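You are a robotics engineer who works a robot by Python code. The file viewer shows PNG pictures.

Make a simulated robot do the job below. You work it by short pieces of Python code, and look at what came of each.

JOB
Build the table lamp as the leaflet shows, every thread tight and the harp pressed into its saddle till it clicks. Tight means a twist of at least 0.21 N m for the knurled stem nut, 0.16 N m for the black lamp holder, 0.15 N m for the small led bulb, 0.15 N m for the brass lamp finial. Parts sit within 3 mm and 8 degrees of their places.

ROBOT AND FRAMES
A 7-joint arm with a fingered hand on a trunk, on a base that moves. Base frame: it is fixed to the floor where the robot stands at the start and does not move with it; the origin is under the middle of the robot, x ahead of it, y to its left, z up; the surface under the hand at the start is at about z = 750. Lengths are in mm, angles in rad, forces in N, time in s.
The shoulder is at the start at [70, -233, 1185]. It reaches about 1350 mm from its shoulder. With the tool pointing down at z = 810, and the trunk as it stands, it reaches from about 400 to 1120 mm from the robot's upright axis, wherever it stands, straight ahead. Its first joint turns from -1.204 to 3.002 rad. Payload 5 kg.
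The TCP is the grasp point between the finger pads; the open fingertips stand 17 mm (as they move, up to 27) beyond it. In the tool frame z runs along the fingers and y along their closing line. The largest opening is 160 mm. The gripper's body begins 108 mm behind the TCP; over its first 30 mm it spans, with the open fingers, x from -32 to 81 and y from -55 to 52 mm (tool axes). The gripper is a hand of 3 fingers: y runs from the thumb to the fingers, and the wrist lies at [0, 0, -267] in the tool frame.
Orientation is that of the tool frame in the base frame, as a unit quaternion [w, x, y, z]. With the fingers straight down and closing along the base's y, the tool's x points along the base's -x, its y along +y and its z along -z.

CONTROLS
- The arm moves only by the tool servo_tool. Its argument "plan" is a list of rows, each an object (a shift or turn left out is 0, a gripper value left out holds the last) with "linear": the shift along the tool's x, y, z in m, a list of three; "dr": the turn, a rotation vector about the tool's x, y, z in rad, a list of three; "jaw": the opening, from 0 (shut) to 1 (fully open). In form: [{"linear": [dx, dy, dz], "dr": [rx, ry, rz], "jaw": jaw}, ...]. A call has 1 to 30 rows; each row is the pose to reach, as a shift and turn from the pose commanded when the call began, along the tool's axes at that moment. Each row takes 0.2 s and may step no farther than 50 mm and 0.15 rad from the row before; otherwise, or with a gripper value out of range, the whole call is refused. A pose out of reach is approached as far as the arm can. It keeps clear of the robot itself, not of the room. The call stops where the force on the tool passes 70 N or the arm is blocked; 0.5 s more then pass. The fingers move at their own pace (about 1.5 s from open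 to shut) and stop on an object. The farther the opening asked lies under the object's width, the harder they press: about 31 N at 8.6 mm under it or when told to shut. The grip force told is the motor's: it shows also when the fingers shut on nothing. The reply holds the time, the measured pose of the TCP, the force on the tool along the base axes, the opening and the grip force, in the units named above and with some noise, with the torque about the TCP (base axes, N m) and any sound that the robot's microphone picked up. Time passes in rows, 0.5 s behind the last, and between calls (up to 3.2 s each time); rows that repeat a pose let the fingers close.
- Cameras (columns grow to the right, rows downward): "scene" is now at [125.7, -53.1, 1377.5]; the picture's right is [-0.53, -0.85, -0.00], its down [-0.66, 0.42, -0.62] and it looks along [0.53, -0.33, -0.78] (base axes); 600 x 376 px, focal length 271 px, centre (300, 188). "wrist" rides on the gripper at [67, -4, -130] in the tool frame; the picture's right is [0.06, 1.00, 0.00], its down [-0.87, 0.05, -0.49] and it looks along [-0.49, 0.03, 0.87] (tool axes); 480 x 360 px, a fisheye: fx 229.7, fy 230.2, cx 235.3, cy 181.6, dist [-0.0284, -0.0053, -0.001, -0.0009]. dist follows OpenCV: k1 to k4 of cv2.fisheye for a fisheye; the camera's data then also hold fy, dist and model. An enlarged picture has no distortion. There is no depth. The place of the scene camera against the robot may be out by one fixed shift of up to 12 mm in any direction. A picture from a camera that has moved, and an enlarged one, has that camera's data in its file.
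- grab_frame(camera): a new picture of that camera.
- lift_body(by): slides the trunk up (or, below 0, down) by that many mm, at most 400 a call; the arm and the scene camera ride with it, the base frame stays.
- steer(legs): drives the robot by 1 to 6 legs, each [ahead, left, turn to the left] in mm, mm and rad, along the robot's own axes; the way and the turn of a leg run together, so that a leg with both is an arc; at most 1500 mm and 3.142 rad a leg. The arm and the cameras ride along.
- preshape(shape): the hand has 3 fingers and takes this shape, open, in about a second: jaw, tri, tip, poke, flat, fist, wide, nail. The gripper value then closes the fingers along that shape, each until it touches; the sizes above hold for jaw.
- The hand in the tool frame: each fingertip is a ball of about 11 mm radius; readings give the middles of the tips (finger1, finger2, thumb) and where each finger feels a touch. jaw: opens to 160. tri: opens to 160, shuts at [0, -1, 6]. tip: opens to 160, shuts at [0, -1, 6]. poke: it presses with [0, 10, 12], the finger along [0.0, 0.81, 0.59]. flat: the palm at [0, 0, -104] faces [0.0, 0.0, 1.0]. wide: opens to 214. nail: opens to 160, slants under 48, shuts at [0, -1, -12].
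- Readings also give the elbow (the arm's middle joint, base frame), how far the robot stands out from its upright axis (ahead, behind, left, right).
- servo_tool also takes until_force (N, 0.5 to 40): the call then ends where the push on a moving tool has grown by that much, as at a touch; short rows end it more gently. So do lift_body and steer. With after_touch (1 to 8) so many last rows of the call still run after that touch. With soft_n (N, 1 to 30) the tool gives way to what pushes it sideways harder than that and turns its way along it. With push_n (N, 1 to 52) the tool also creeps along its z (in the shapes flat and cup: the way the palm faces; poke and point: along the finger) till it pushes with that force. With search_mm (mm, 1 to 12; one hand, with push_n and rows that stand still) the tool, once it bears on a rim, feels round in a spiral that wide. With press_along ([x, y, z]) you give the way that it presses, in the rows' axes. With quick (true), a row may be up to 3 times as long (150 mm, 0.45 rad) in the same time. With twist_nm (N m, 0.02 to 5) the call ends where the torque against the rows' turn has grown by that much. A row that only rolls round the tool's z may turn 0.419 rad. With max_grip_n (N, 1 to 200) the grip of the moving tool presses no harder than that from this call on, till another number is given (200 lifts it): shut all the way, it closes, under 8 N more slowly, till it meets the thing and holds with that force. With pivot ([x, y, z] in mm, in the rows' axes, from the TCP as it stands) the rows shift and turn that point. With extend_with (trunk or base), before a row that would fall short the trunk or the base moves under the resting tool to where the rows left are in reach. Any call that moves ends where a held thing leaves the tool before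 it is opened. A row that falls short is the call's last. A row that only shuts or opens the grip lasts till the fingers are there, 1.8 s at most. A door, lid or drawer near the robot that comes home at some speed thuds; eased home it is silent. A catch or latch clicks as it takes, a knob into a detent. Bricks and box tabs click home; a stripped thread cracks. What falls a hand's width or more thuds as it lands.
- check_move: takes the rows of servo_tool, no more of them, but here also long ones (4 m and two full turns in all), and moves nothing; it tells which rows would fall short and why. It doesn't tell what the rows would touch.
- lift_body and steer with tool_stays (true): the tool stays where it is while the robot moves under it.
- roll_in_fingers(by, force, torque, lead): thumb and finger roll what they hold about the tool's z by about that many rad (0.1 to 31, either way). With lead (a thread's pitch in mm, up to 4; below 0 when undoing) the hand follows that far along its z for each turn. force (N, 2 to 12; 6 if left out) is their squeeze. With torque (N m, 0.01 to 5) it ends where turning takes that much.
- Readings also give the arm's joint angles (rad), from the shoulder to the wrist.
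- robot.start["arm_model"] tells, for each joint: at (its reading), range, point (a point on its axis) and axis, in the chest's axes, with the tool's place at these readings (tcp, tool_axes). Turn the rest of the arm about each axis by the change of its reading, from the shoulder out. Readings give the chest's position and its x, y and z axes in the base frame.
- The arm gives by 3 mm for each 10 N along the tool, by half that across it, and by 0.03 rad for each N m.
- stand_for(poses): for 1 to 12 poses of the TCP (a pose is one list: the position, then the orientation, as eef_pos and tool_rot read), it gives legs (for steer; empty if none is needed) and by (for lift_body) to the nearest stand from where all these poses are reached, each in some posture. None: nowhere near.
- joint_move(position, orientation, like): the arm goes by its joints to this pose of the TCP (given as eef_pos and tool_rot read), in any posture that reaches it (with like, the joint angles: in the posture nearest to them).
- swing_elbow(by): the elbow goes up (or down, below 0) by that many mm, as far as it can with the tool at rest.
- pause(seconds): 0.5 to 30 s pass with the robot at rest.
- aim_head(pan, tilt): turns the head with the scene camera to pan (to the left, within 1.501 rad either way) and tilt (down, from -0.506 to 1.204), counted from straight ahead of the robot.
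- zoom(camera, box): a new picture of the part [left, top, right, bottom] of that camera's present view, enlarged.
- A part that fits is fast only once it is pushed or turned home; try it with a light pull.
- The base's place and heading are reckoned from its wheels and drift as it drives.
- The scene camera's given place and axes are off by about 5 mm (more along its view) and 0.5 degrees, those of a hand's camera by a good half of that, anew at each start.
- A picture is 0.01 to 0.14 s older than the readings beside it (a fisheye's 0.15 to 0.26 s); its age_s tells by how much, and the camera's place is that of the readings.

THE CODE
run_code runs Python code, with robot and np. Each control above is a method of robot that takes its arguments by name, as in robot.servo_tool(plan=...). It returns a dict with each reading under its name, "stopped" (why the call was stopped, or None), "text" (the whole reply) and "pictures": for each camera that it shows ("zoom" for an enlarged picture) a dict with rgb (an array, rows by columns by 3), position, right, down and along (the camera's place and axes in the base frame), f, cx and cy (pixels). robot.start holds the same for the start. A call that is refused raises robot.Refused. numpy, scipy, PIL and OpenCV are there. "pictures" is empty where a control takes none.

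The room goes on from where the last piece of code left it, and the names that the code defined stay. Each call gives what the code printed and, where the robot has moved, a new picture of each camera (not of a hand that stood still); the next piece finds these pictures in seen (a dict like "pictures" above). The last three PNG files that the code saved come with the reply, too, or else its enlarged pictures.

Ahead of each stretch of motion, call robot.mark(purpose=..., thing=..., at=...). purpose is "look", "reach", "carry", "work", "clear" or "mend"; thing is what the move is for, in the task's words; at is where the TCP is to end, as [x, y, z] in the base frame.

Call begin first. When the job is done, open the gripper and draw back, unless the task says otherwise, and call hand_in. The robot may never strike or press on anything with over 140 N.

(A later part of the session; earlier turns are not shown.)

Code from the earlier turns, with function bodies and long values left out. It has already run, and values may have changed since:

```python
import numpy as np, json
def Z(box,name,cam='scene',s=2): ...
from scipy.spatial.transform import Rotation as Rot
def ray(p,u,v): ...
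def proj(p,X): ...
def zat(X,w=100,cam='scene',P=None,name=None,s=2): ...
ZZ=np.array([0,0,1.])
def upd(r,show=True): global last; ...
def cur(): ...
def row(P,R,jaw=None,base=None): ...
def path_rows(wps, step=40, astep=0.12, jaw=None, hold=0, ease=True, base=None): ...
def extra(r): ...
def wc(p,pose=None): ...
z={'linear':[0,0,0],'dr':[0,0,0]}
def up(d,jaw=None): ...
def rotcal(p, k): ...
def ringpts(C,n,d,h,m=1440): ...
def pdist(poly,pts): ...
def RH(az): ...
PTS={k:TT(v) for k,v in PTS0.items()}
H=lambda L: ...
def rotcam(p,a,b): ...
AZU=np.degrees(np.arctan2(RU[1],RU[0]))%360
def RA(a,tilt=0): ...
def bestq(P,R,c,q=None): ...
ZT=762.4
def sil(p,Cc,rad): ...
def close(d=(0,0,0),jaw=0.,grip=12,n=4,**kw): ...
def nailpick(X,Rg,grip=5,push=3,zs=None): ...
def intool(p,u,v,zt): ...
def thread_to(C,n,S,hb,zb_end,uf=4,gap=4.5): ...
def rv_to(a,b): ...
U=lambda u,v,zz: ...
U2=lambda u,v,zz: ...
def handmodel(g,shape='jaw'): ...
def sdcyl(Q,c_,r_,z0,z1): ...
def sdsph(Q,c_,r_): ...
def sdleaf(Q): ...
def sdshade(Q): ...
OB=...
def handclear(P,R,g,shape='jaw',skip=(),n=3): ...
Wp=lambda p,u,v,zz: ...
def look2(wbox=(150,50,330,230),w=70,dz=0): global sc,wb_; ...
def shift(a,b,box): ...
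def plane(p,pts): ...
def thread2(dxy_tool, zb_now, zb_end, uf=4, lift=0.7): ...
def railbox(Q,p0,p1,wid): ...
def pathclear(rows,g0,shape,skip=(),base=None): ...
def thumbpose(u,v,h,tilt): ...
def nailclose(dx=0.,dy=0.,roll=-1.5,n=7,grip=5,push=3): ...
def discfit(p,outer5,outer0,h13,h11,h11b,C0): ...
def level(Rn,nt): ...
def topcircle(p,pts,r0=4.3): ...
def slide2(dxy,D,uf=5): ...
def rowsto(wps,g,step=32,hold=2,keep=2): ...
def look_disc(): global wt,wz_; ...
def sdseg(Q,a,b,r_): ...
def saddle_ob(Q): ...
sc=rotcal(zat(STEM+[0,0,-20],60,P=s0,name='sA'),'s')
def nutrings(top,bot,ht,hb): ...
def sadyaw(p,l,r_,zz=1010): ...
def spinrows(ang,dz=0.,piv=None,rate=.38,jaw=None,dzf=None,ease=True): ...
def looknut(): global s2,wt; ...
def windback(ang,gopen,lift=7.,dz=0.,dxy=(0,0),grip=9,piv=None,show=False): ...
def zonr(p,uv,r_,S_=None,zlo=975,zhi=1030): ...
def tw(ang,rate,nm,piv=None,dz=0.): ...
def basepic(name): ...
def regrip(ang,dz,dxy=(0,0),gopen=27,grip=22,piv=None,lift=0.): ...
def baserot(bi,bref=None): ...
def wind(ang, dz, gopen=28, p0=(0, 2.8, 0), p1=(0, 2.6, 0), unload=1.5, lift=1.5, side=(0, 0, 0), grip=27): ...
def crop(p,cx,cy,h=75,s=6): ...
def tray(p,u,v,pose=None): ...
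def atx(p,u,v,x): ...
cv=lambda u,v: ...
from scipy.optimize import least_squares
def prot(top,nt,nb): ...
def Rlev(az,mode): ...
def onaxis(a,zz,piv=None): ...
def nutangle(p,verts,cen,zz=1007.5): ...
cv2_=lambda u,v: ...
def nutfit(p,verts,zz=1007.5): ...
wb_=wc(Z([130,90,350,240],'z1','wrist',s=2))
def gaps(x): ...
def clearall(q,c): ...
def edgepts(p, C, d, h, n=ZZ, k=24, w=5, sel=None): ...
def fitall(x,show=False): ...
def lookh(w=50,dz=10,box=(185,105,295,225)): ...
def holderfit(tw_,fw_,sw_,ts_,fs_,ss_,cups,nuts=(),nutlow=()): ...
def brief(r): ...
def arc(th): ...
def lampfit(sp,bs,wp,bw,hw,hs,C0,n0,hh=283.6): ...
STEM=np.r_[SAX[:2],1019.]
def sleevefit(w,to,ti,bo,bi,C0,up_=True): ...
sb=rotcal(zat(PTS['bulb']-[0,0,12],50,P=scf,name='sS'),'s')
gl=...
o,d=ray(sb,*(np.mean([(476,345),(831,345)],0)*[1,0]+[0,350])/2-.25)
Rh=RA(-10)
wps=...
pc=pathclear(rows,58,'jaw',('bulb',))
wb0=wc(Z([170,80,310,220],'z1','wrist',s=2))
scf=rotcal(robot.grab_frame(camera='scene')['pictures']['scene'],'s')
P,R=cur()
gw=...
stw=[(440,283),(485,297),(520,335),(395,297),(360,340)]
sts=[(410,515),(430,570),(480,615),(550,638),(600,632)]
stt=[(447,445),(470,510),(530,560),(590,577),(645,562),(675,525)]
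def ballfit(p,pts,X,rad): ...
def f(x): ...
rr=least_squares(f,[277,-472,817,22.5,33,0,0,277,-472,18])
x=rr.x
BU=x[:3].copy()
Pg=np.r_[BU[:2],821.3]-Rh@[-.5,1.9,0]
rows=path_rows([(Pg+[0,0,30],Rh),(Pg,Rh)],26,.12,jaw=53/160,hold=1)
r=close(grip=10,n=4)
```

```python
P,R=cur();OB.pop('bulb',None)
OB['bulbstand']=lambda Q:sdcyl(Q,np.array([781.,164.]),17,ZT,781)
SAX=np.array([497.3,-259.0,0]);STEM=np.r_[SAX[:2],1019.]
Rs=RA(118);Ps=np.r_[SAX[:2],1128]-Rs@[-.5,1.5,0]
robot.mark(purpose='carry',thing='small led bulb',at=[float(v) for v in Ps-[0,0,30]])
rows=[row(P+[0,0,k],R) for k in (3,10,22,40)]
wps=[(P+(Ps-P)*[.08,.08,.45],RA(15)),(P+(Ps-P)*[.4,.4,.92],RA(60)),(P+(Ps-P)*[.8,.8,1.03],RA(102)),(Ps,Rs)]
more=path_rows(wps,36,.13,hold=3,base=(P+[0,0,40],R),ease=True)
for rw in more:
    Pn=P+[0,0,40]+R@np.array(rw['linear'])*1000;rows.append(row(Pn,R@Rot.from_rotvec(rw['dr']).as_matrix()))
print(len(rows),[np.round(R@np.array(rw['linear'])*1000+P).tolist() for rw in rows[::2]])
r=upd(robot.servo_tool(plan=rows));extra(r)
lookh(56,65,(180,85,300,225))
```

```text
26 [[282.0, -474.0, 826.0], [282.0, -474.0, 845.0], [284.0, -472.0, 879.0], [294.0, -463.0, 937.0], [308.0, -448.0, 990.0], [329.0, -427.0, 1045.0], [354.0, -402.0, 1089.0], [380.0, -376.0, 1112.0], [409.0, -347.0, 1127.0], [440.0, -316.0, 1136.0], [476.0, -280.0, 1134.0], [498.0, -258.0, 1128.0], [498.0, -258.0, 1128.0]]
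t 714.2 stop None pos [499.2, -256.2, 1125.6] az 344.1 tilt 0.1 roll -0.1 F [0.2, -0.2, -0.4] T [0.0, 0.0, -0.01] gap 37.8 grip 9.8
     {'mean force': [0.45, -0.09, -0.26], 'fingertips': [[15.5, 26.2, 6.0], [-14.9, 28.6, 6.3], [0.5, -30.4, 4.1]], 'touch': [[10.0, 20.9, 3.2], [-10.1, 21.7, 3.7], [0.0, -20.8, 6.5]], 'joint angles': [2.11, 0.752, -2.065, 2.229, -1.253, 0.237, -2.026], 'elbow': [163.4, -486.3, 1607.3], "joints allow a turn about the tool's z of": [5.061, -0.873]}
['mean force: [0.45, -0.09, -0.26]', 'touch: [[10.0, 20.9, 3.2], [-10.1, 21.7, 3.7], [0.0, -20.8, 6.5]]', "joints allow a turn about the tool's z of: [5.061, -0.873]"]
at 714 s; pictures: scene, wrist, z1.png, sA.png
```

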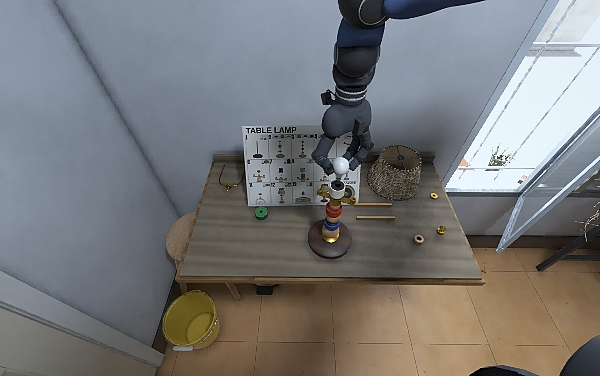

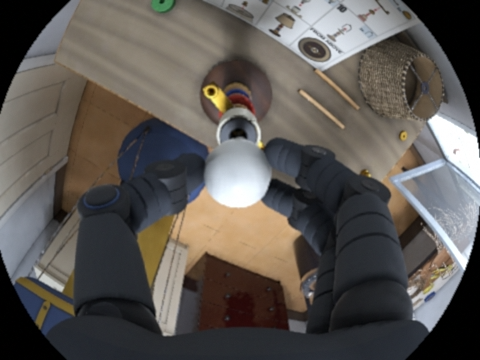

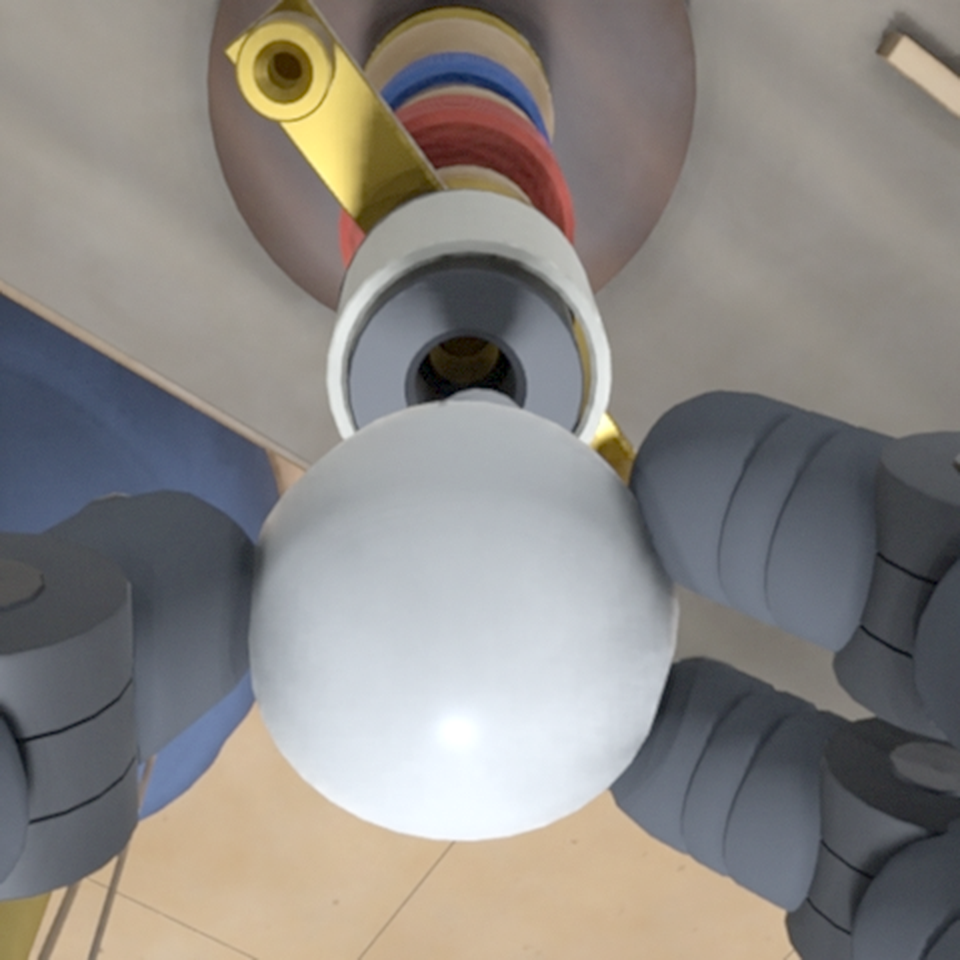

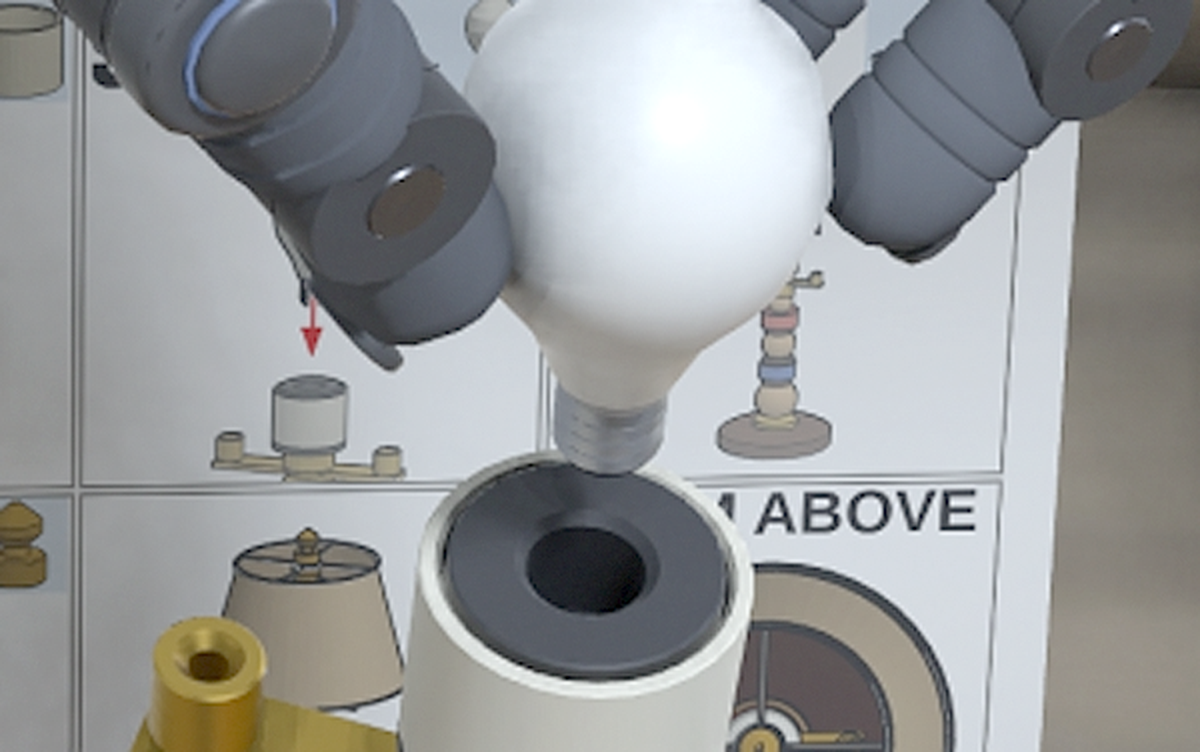

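```python
P,R=cur()
def bulbfit(W,S_,C0):
    def f(x):
        n_=np.r_[x[3],x[4],1.];n_/=np.linalg.norm(n_);Cc=x[:3];S=np.r_[x[5:7],x[9]];s_=rotcam(sc,x[7],x[8]);out=[]
        G=dict(bo=(Cc,n_,x[12],.5),nk=(Cc,n_,x[12],x[11]),ht=(S,ZZ,34.3,38),hh=(S,ZZ,14.6,36.2),hc=(S,ZZ,18,38),sv=(S,ZZ,42.5,36))
        for p,Dd in((wb_,W),(s_,S_)):
            for k,pts in Dd.items():
                out+=ballfit(p,pts,Cc+n_*x[10],22.5) if k=='gl' else pdist(proj(p,ringpts(*G[k],360)),np.array(H(pts)))
        return out+[x[7]*.02,x[8]*.02,(x[10]-54)*.3,(x[11]-14)*.1,(x[12]-13)*.5]
    rr=least_squares(f,np.r_[C0,0,0,SAX[:2],0,0,1010,54,14,13],x_scale=np.r_[1,1,1,.02,.02,np.ones(8)]);x=rr.x
    n_=np.r_[x[3],x[4],1.];n_/=np.linalg.norm(n_)
    print(np.abs(rr.fun).max().round(1),'tip',x[:3].round(2),(x[3:5]*100).round(1),'holder',x[5:7].round(2),x[9].round(1),x[7:9].round(1),x[10:].round(1))
    print('tip in tool',R.T@(x[:3]-P),'globe',R.T@(x[:3]+n_*x[10]-P),'holder top in tool',R.T@(np.r_[x[5:7],x[9]+38]-P));return x[:3],n_,np.r_[x[5:7],x[9]+38]
W=dict(gl=[(463,402),(560,424),(640,500),(677,615),(655,715),(600,800),(530,832),(463,840),(380,824),(300,770),(262,700),(249,620),(268,520),(320,455),(390,412)],bo=[(480,389),(505,395),(455,396)],
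 ht=[(349,378),(365,320),(410,278),(465,265),(525,281),(570,325),(582,378)],hc=[(406,385),(425,345),(465,331),(508,347),(525,385)])
S_=dict(gl=[(466,85),(490,30),(790,25),(825,95),(832,170),(815,235),(780,295)],bo=[(556,440),(575,463),(610,474),(645,463),(662,438)],nk=[(565,392),(590,407),(620,411),(650,404),(665,395)],
 ht=[(445,565),(470,625),(530,663),(600,672),(680,650),(720,605),(728,570),(705,505),(490,480)],hh=[(528,570),(550,535),(588,526),(630,540),(646,572),(625,605),(588,614),(545,600)])
Ct,nt,HT=bulbfit(W,S_,P+R@[0,2,59])
```

```text
5.3 tip [ 499.8  -260.64 1071.32] [-2.1  6.2] holder [ 499.22 -259.22] 1010.9 [ 0.5 -4.4] [50.6 12.  13.4]
tip in tool [ 1.92  4.2  54.27] globe [-0.09  1.38  3.75] holder top in tool [ 1.02  3.03 76.68]
at 714 s; pictures: none, as the robot has not moved
```

```python
Bt=R.T@(Ct-P);Bn=R.T@nt
R1=level(R,Bn);P1=HT+[0,0,5]-R1@Bt
rows=path_rows([(P1,R1)],8,.03,hold=2);print(len(rows))
r=upd(robot.servo_tool(plan=rows));extra(r)
lookh(56,55,(180,85,300,225))
```

```text
6
t 715.7 stop None pos [498.7, -257.3, 1109.5] az 344.5 tilt 2.3 roll -2.9 F [-0.2, 1.5, -0.6] T [0.0, 0.01, 0.02] gap 37.8 grip 9.7
     {'mean force': [-0.09, -0.1, -0.31], 'fingertips': [[15.5, 26.2, 6.0], [-14.9, 28.6, 6.3], [0.5, -30.4, 4.1]], 'touch': [[10.2, 21.6, 2.0], [-10.1, 21.6, 4.5], [-0.8, -21.9, 6.0]], 'joint angles': [2.073, 0.768, -2.07, 2.194, -1.23, 0.265, -2.077], 'elbow': [159.1, -494.0, 1591.1], "joints allow a turn about the tool's z of": [5.061, -0.873]}
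['mean force: [-0.09, -0.1, -0.31]', 'touch: [[10.2, 21.6, 2.0], [-10.1, 21.6, 4.5], [-0.8, -21.9, 6.0]]', "joints allow a turn about the tool's z of: [5.061, -0.873]"]
at 716 s; pictures: scene, wrist, z1.png, sA.png
```

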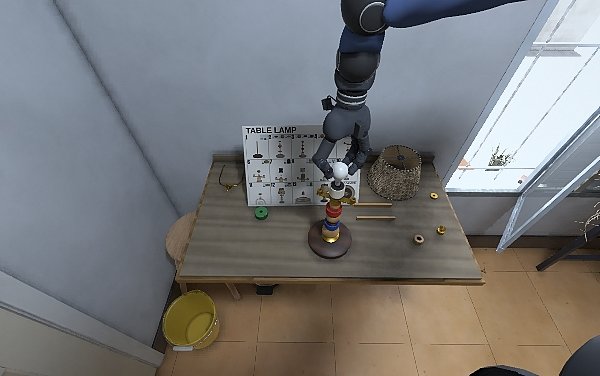

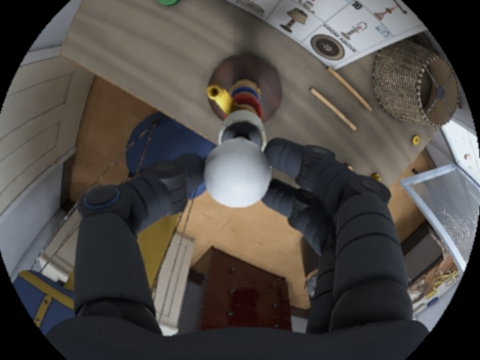

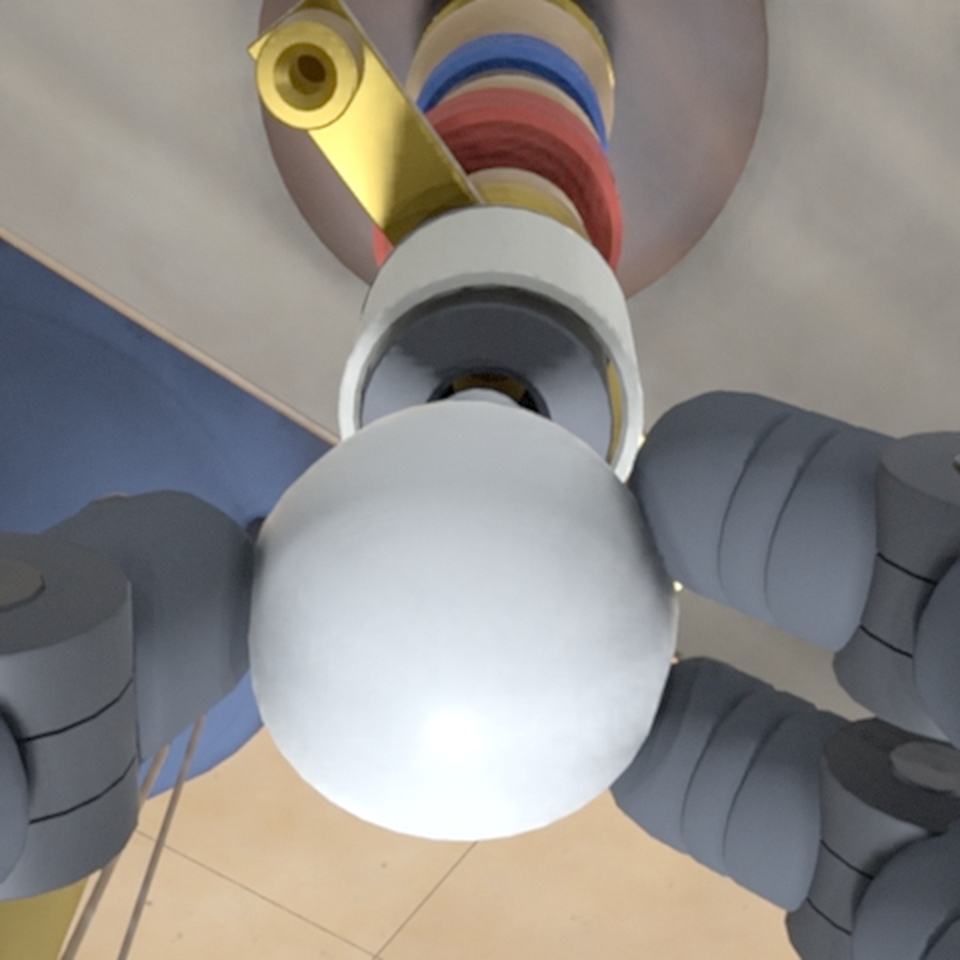

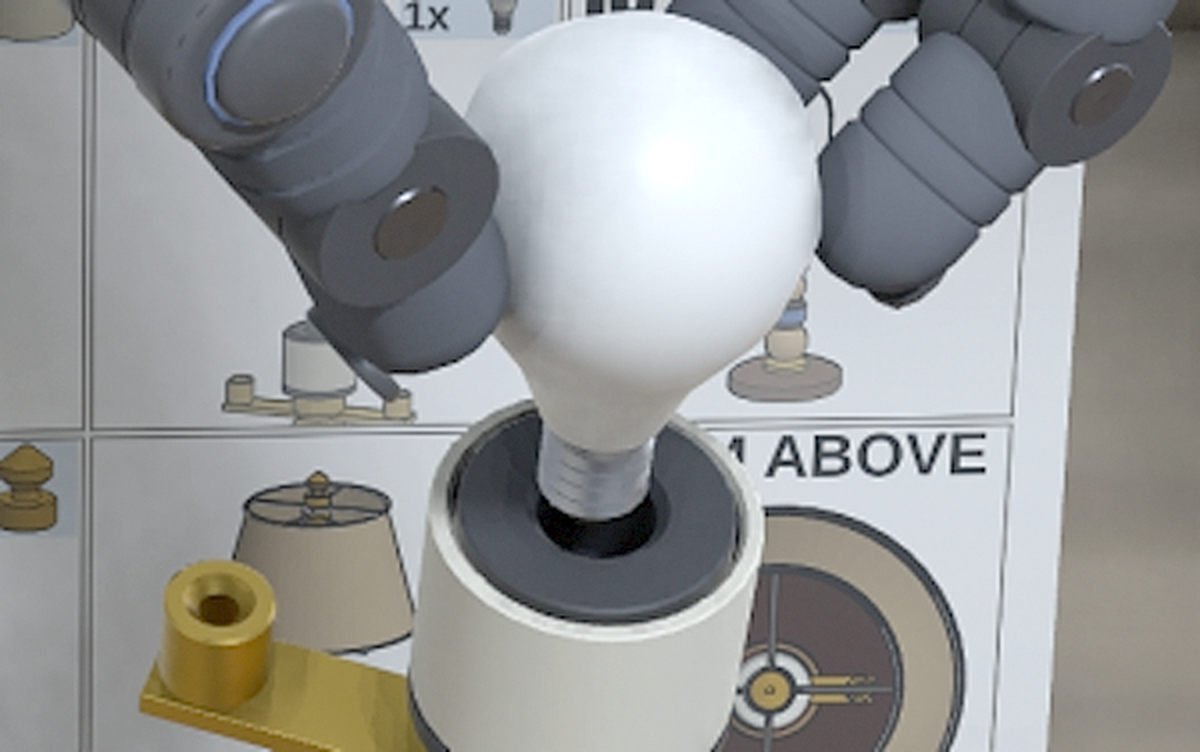

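```python
P,R=cur()
W=dict(gl=W['gl'],bo=W['bo'],ht=[(362,412),(378,355),(425,313),(487,300),(550,317),(595,360),(611,420)],hc=[(432,398),(455,374),(488,366),(525,378),(548,412)])
S_=dict(gl=[(468,112),(500,58),(570,20),(640,11),(720,30),(780,72),(815,150),(820,215),(800,275),(760,338)],bo=[(538,485),(558,510),(592,520),(628,510),(647,485)],nk=[(545,425),(570,445),(605,452),(635,447),(652,437)],
 ht=[(457,508),(480,565),(540,605),(610,614),(685,595),(728,548),(737,510),(715,455),(495,430)],hh=[(538,513),(555,543),(597,557),(638,544),(656,515)])
Ct,nt,HT=bulbfit(W,S_,P+R@Bt)
```

```text
3.7 tip [ 497.94 -258.72 1055.63] [0.2 0.7] holder [ 497.17 -259.43] 1012.5 [ 0.8 -1.7] [49.8 12.6 14. ]
tip in tool [ 1.75  4.32 53.7 ] globe [-0.22  1.41  3.98] holder top in tool [ 1.4   5.48 58.77]
at 716 s; pictures: none, as the robot has not moved
```

```python
P,R=cur();d=np.r_[(HT-Ct)[:2],0];Bt=R.T@(Ct-P);Bn=R.T@ZZ
rows=[row(P+d-[0,0,k],R) for k in (1,3,5,7,9,11,13,15,17,19,21)]
r=upd(robot.servo_tool(plan=rows,until_force=2.8));extra(r)
print('went down',P[2]-cur()[0][2]);Z_b0=cur()[0][2]
lookh(56,55,(180,85,300,225))
```

```text
t 717.8 stop stopped in row 8: the force on the tool changed by as much as was asked; the commanded pose now lies on the row's line, as far along as the tool got pos [499.2, -258.5, 1098.9] az 344.4 tilt 2.3 roll -3.2 F [0.6, 0.7, 1.3] T [0.09, -0.03, 0.0] gap 38.1 grip 9.7
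     {'fingertips': [[14.7, 27.7, 5.7], [-14.9, 28.6, 6.3], [0.5, -30.4, 4.1]], 'touch': [[10.2, 21.3, 2.9], [-11.7, 22.3, 4.0], [0.4, -21.2, 5.8]], 'joint angles': [2.058, 0.773, -2.073, 2.192, -1.225, 0.248, -2.082], 'elbow': [159.8, -498.8, 1585.8], "joints allow a turn about the tool's z of": [5.061, -0.873], 'stopped in row 8': "the force on the tool changed by as much as was asked; the commanded pose now lies on the row's line, as far along as the tool got"}
['touch: [[10.2, 21.3, 2.9], [-11.7, 22.3, 4.0], [0.4, -21.2, 5.8]]', "joints allow a turn about the tool's z of: [5.061, -0.873]", "stopped in row 8: the force on the tool changed by as much as was asked; the commanded pose now lies on the row's line, as far along as the tool got"]
went down 10.599999999999909
at 718 s; pictures: scene, wrist, z1.png, sA.png
```

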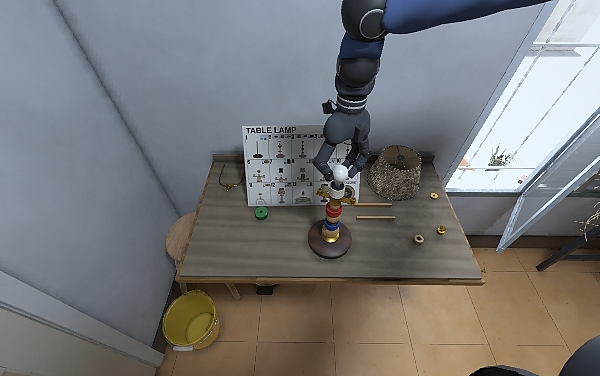

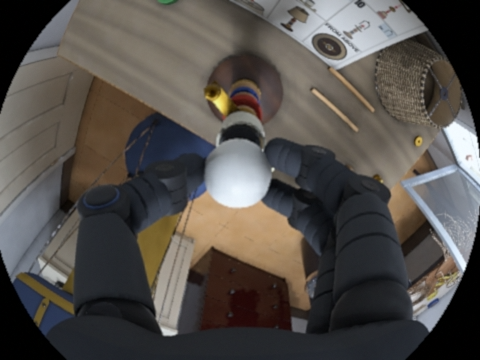

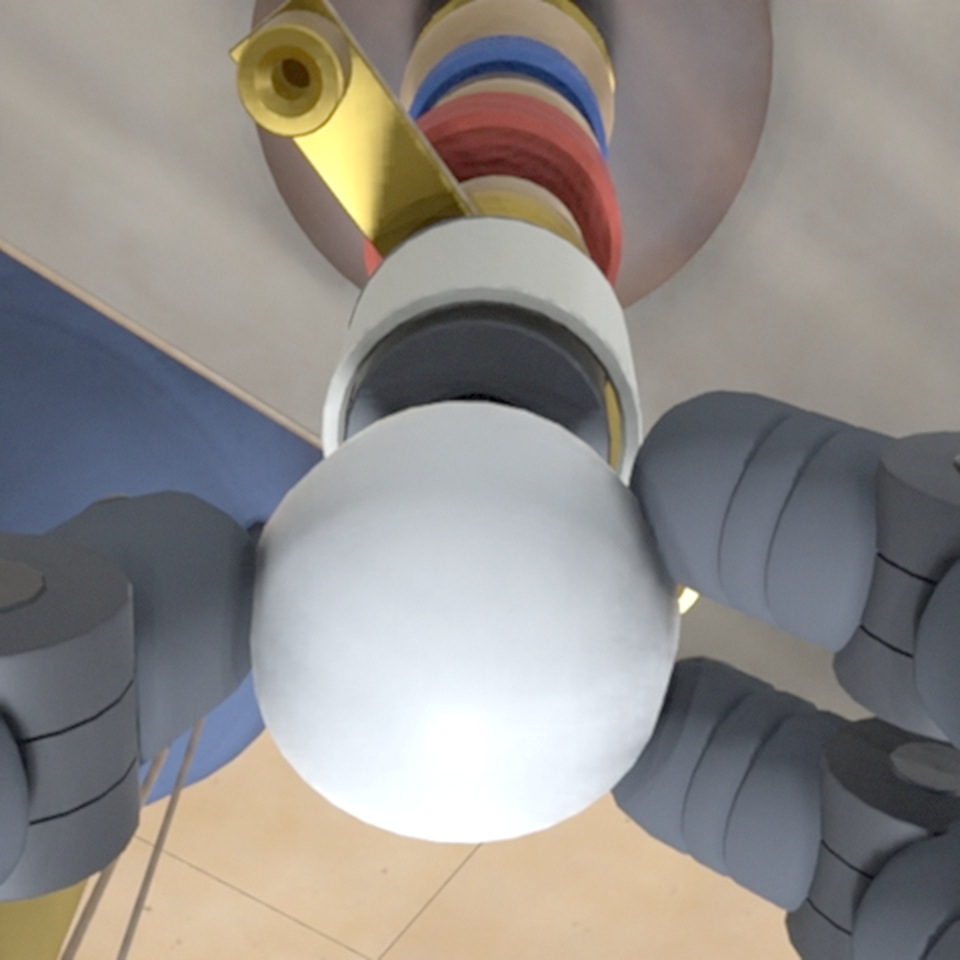

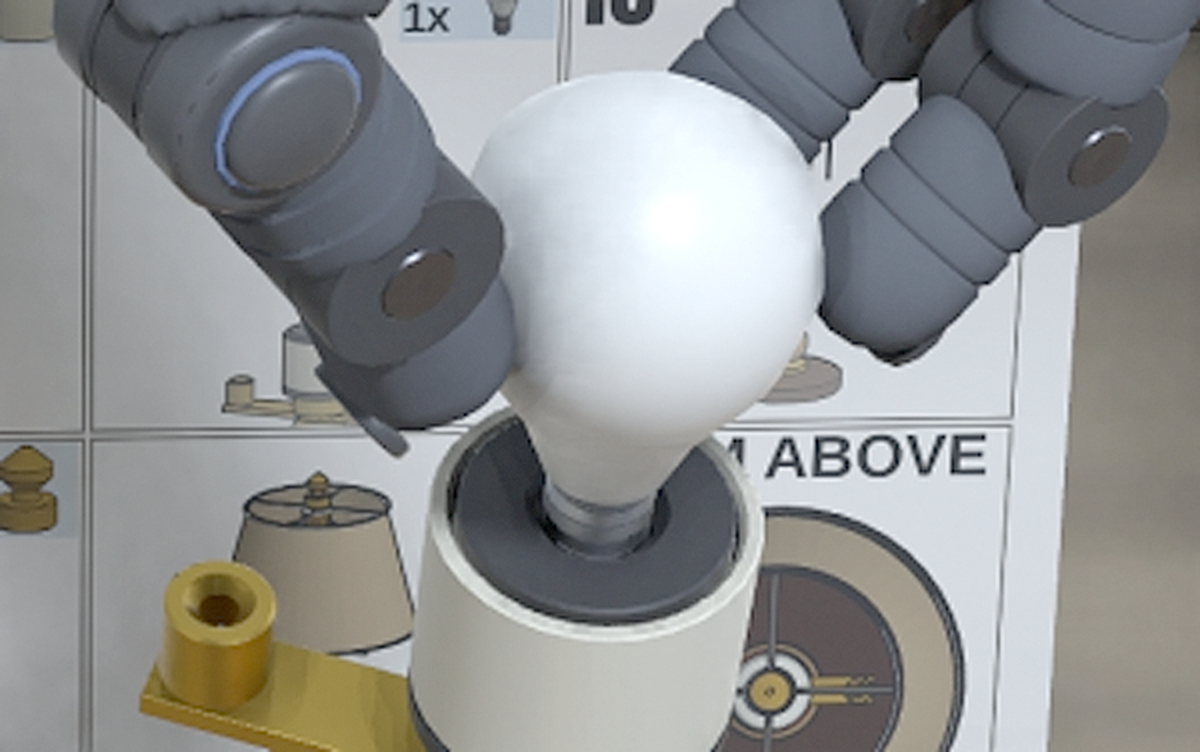

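```python
P,R=cur();G=P+R@[-.2,1.6,4]
robot.mark(purpose='work',thing='small led bulb',at=[499,-258,1092])
rows=[]
for th in np.cumsum([.06,.1]+[.145]*20+[.08]):
    Rw=Rot.from_euler('z',-th).as_matrix();rows.append(row(G+Rw@(P-G),Rw@R))
r=upd(robot.servo_tool(plan=rows,push_n=2,twist_nm=.12));extra(r)
lookh(56,55,(180,85,300,225))
```

```text
t 722.8 stop None pos [497.5, -263.1, 1097.0] az 164.5 tilt 2.5 roll -3.4 F [-1.1, 1.5, 1.2] T [-0.03, 0.01, 0.06] gap 38.2 grip 10.4
     {'fingertips': [[14.7, 27.7, 5.7], [-15.8, 29.8, 6.1], [0.5, -30.4, 4.1]], 'touch': [[9.8, 21.5, 3.4], [-11.8, 22.2, 3.0], [0.6, -20.2, 4.8]], 'joint angles': [1.911, 0.785, -1.868, 2.253, -1.419, 0.084, 1.133], 'elbow': [171.5, -509.2, 1534.5], "joints allow a turn about the tool's z of": [1.745, -4.014]}
['touch: [[9.8, 21.5, 3.4], [-11.8, 22.2, 3.0], [0.6, -20.2, 4.8]]', "joints allow a turn about the tool's z of: [1.745, -4.014]"]
at 723 s; pictures: scene, wrist, z1.png, sA.png
```

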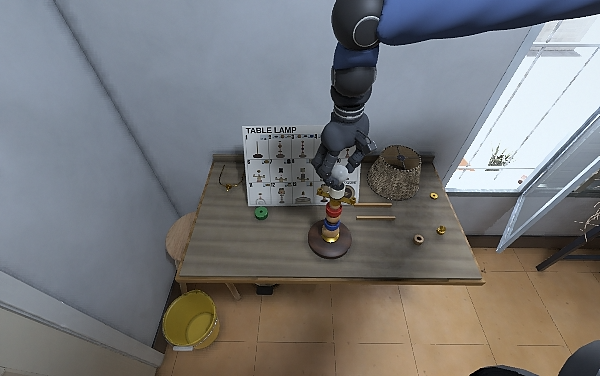

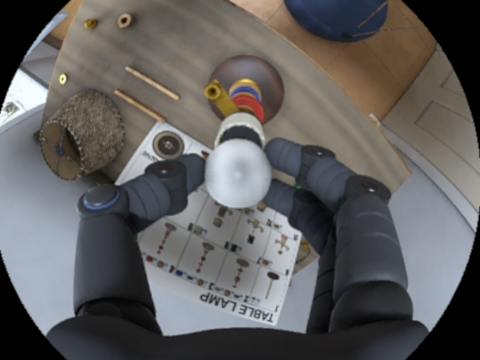

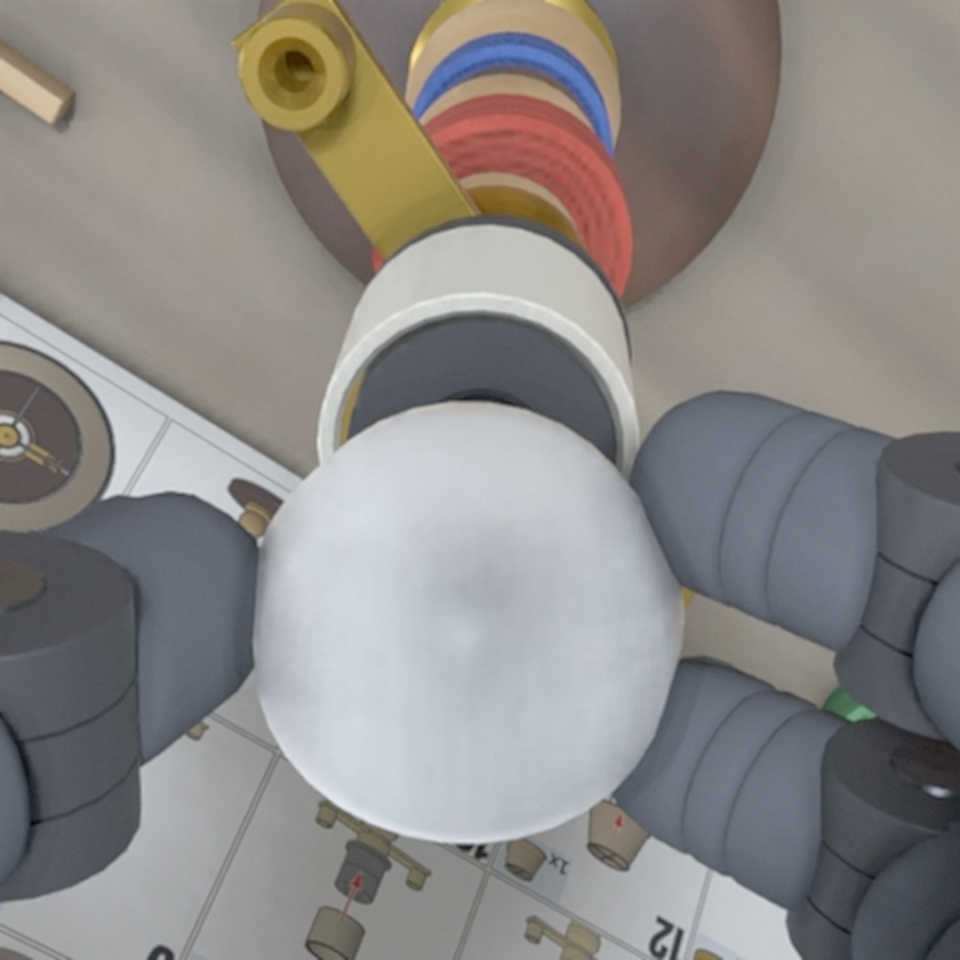

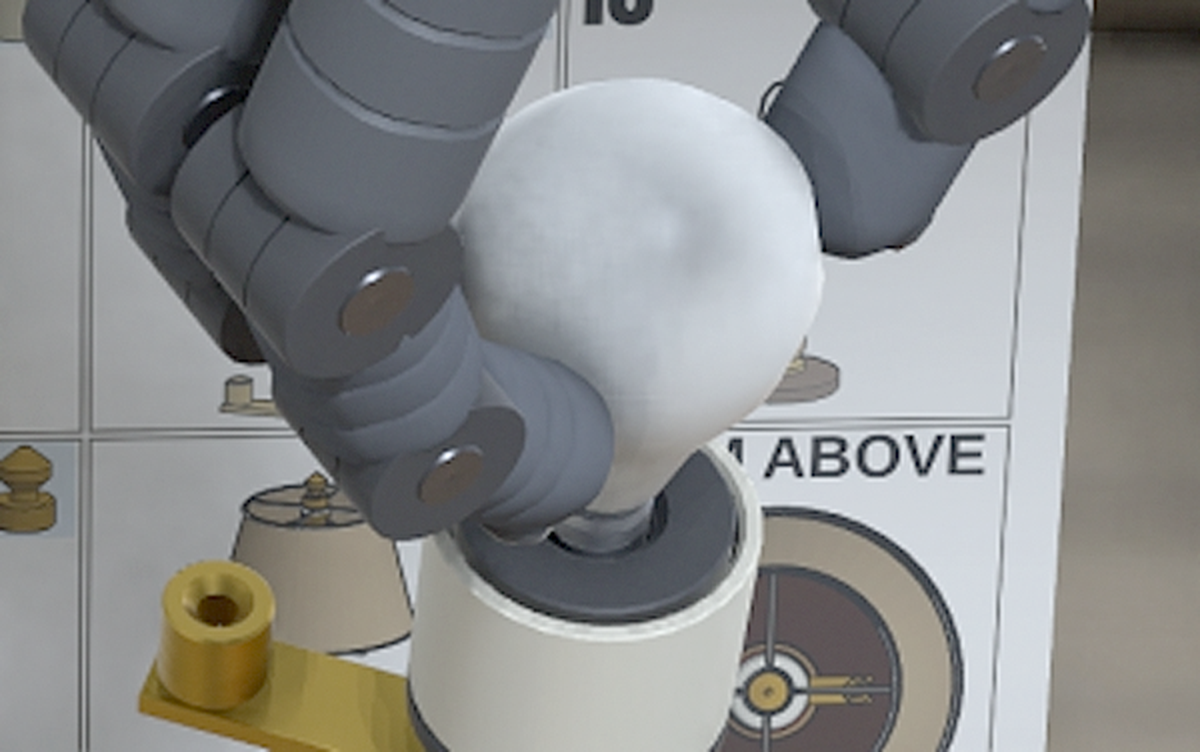

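```python
P,R=cur();G=P+R@[-.2,1.9,4];PIV=np.array([-.1,1.7,0]);g=48/160
a0=(np.degrees(np.arctan2(R[1,0],R[0,0]))-AZU+180)%360-180;print(a0)
def ong(a,dz=0.):R_=RA(a);return G-R_@[PIV[0],PIV[1],5.3]+[0,0,dz],R_
rows=[dict(z,jaw=g),row(*ong(a0+3),jaw=g)]
n=11;w=np.ones(n);w[0]=.7;w[-1]=.45
for k in np.cumsum(w)/w.sum():rows.append(row(*ong(a0+3+(163-a0-3)*k),jaw=g))
rows+=[dict(rows[-1])]*2
r=upd(robot.servo_tool(plan=rows));extra(r)
lookh(56,55,(180,85,300,225))
```

```text
-61.67040501436338
t 726.6 stop None pos [497.9, -257.7, 1097.1] az 29.3 tilt 0.1 roll -0.3 F [-0.7, 0.2, 0.0] T [0.0, -0.01, 0.03] gap 47.5 grip 0.1
     {'mean force': [-0.71, 0.35, -0.33], 'fingertips': [[15.2, 34.3, 5.4], [-14.6, 34.2, 5.5], [0.0, -35.9, 5.2]], 'joint angles': [2.143, 0.717, -2.19, 2.232, -1.147, 0.202, -2.81], 'elbow': [174.6, -478.9, 1624.2], "joints allow a turn about the tool's z of": [5.76, -0.175]}
['mean force: [-0.71, 0.35, -0.33]', "joints allow a turn about the tool's z of: [5.76, -0.175]"]
at 727 s; pictures: scene, wrist, z1.png, sA.png
```

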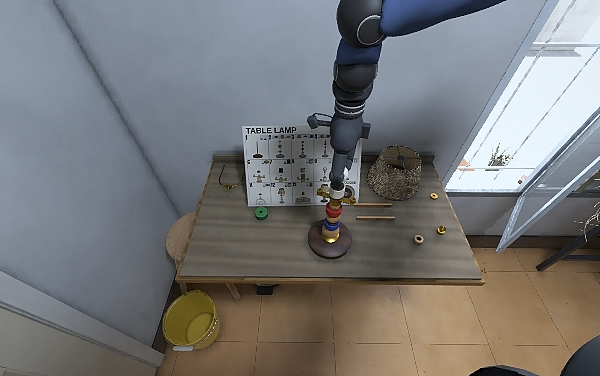

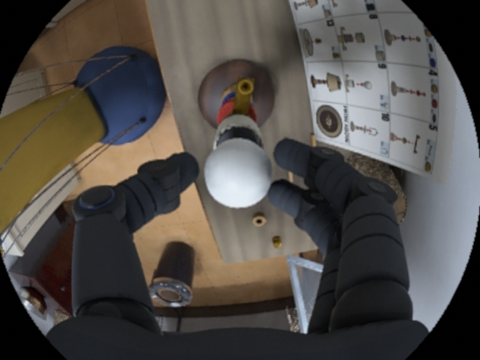

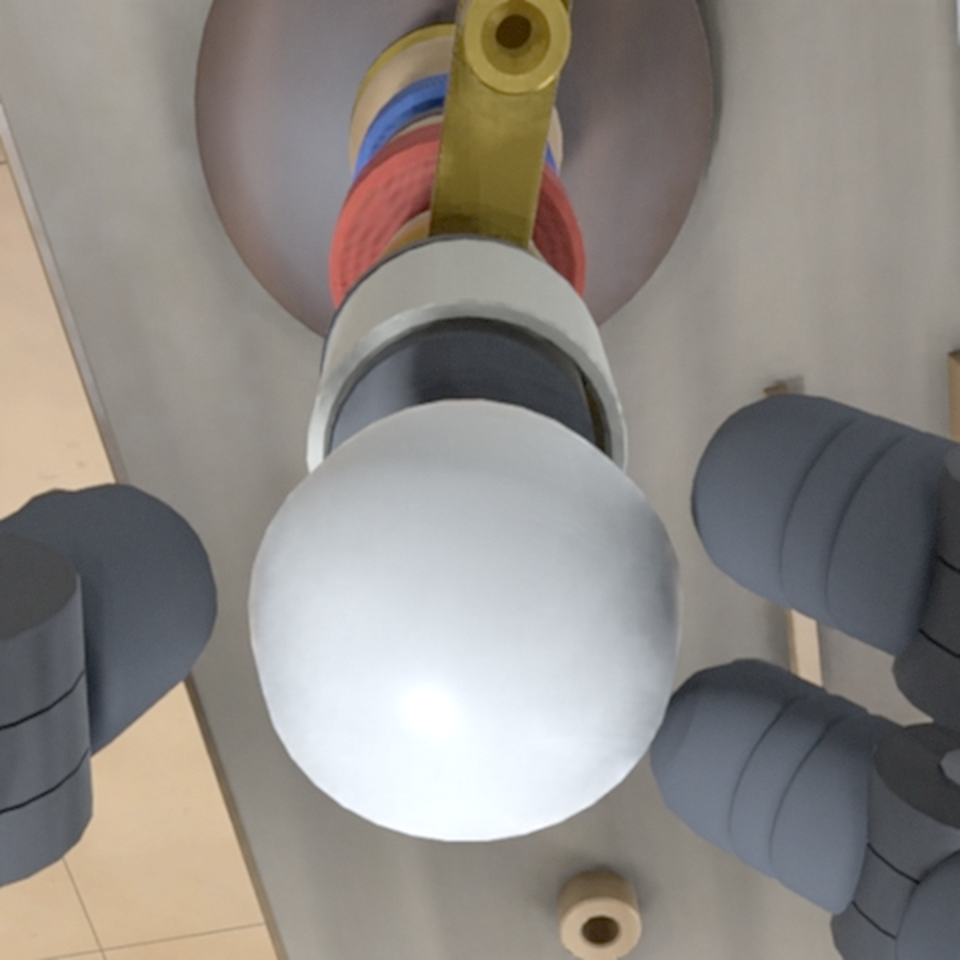

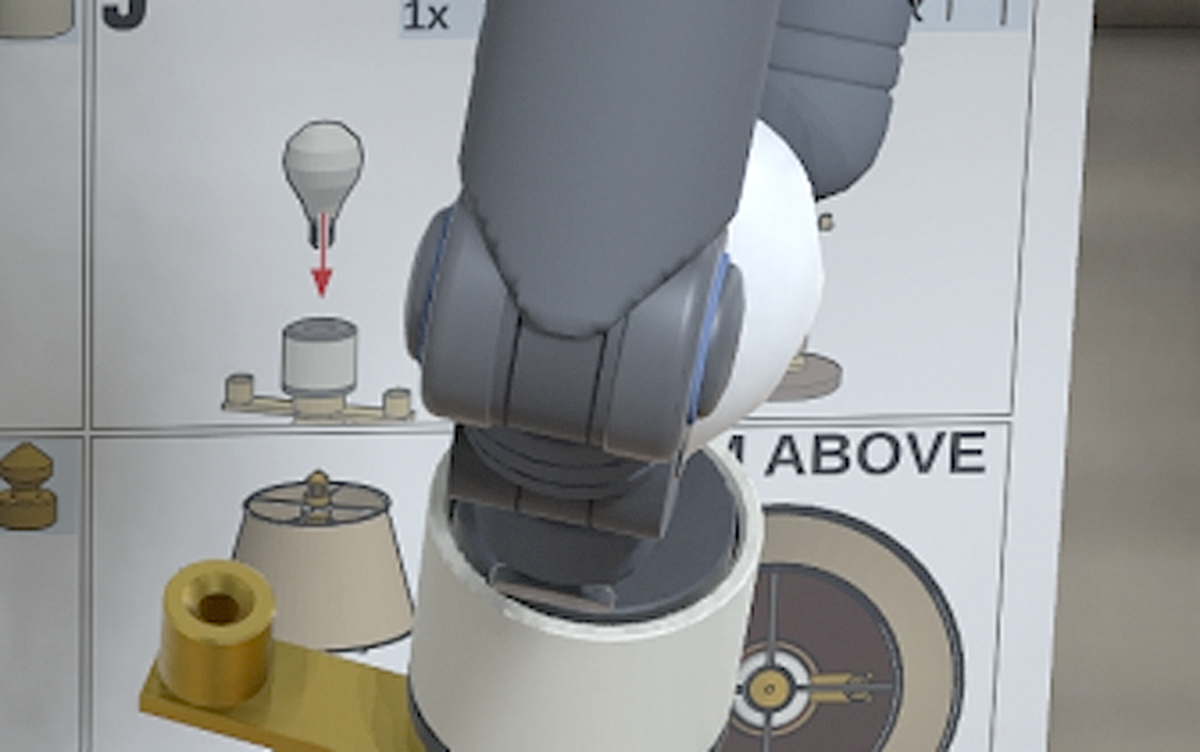

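```python
r=close((-.3,0,-.8),grip=16,n=3);extra(r)
PIV=np.array([0,1.7,0])
r=brief(upd(robot.servo_tool(plan=spinrows(5.68,2.4,PIV,rate=.22),twist_nm=.1),False));extra(r)
lookh(56,55,(180,85,300,225))
```

```text
t 728.0 stop None pos [498.1, -257.6, 1097.3] az 29.2 tilt 0.2 roll -0.3 F [-0.9, 1.4, 0.4] T [0.03, 0.01, -0.02] gap 36.5 grip 16.5
     {'mean force': [-0.15, 1.24, 0.1], 'fingertips': [[14.4, 27.9, 6.0], [-15.1, 29.6, 6.5], [-0.5, -28.4, 6.0]], 'touch': [[11.0, 20.7, 3.8], [-12.2, 22.0, 4.9], [-1.2, -19.7, 4.9]], 'joint angles': [2.143, 0.719, -2.189, 2.231, -1.147, 0.204, -2.806], 'elbow': [174.6, -478.9, 1624.2], "joints allow a turn about the tool's z of": [5.76, -0.175]}
['mean force: [-0.15, 1.24, 0.1]', 'touch: [[11.0, 20.7, 3.8], [-12.2, 22.0, 4.9], [-1.2, -19.7, 4.9]]', "joints allow a turn about the tool's z of: [5.76, -0.175]"]
t 733.8 a -162.5 pos [496.6, -258.5, 1094.9] T [0.02, 0.03, 0.0] F [-1.3, 1.1, 0.4] grip 15.8 gap 35.6 None
['touch: [[11.2, 20.7, 4.8], [-11.8, 22.3, 5.2], [-0.4, -20.0, 4.9]]', "joints allow a turn about the tool's z of: [0.175, -5.76]"]
at 734 s; pictures: scene, wrist, z1.png, sA.png
```

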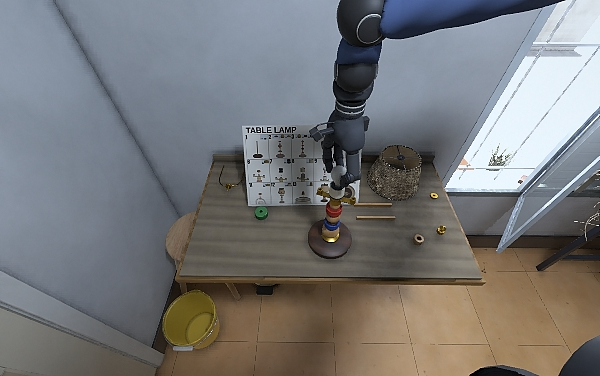

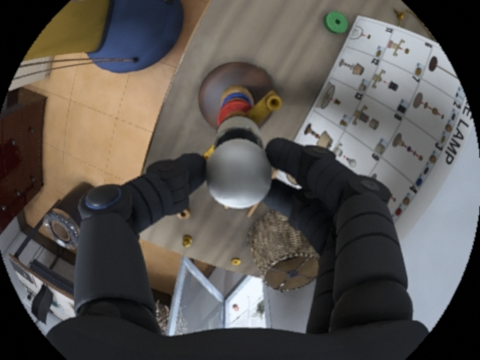

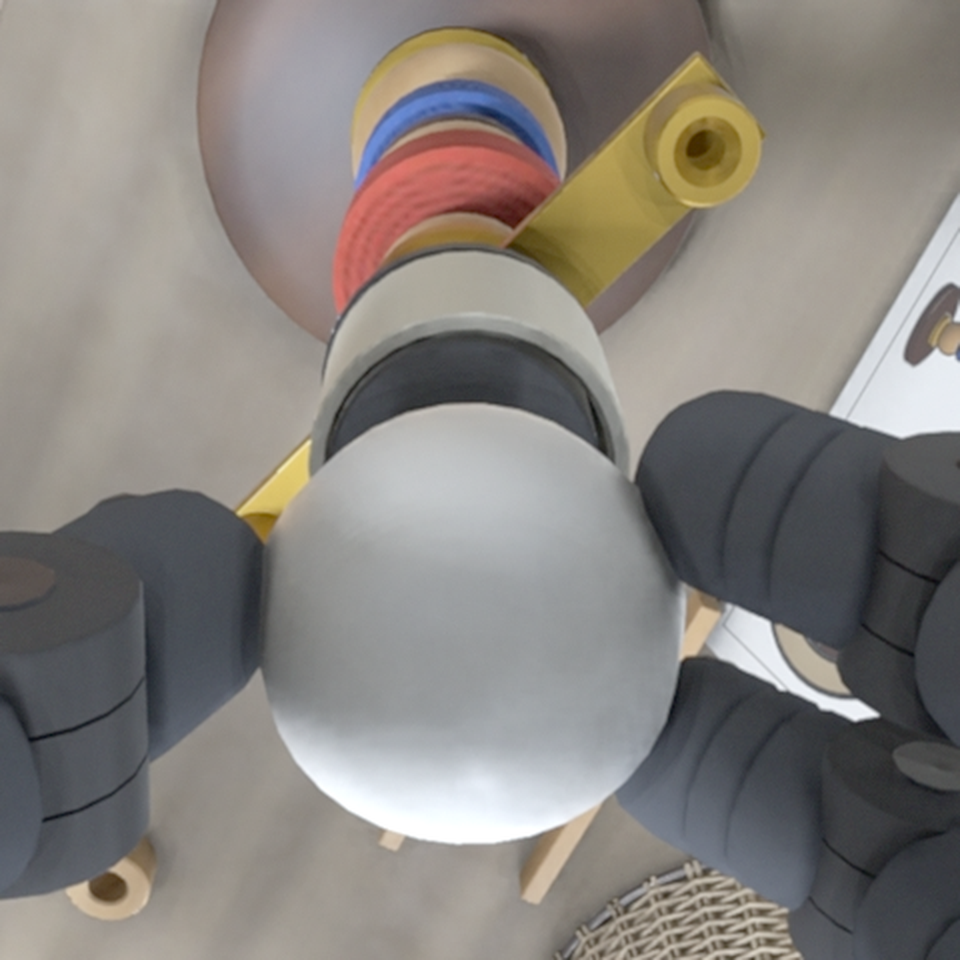

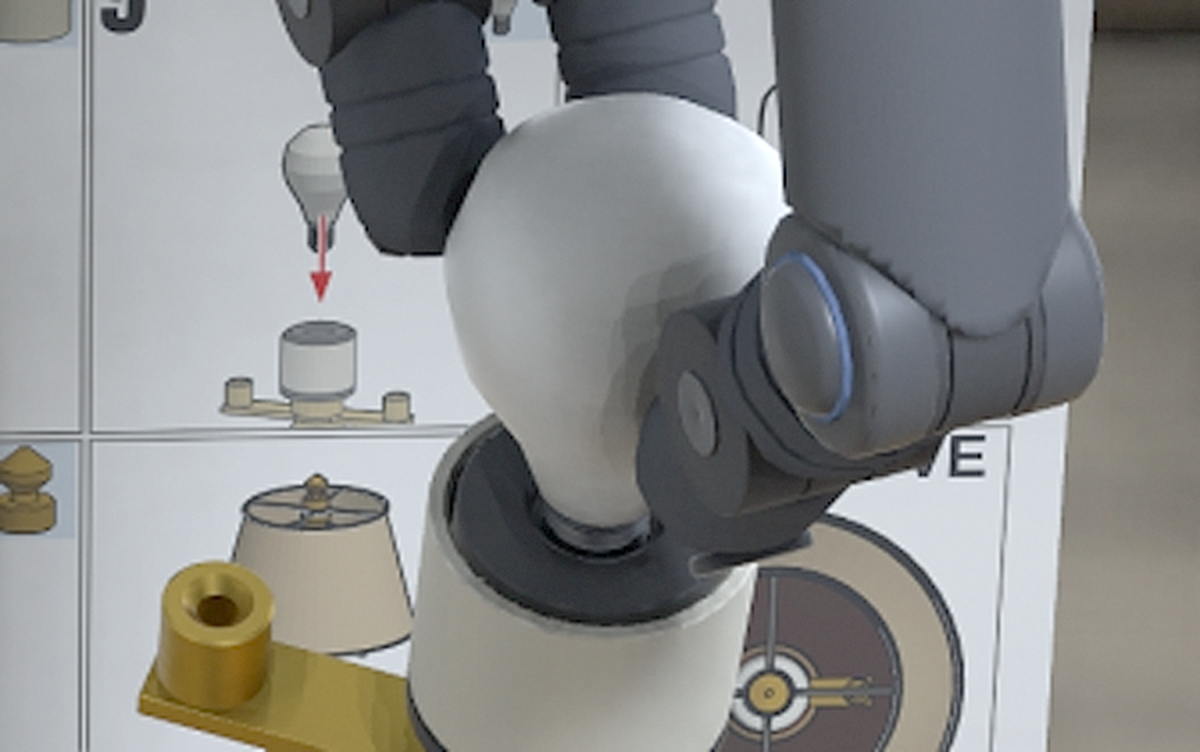

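```python
sh=Rot.from_euler('z',-5.68).apply([-.2,-.5,0])[:2]
r=brief(windback(5.68,47,lift=0,dxy=sh,grip=17,piv=PIV))
PIV=np.array([0,2.15,0])
r=brief(upd(robot.servo_tool(plan=spinrows(5.68,2.4,PIV,rate=.2),twist_nm=.1),False));extra(r)
lookh(56,55,(180,85,300,225))
```

```text
t 739.5 a 162.9 pos [496.9, -258.3, 1095.2] T [0.04, 0.01, 0.03] F [-1.2, 1.4, -0.5] grip 17.5 gap 36.1 None
t 746.0 a -162.9 pos [495.1, -258.4, 1092.1] T [0.0, 0.04, 0.02] F [1.2, -1.6, -0.5] grip 16.6 gap 35.5 None
['touch: [[10.4, 21.9, 5.0], [-11.5, 20.9, 5.0], [0.8, -20.0, 5.1]]', "joints allow a turn about the tool's z of: [0.175, -5.76]"]
at 746 s; pictures: scene, wrist, z1.png, sA.png
```

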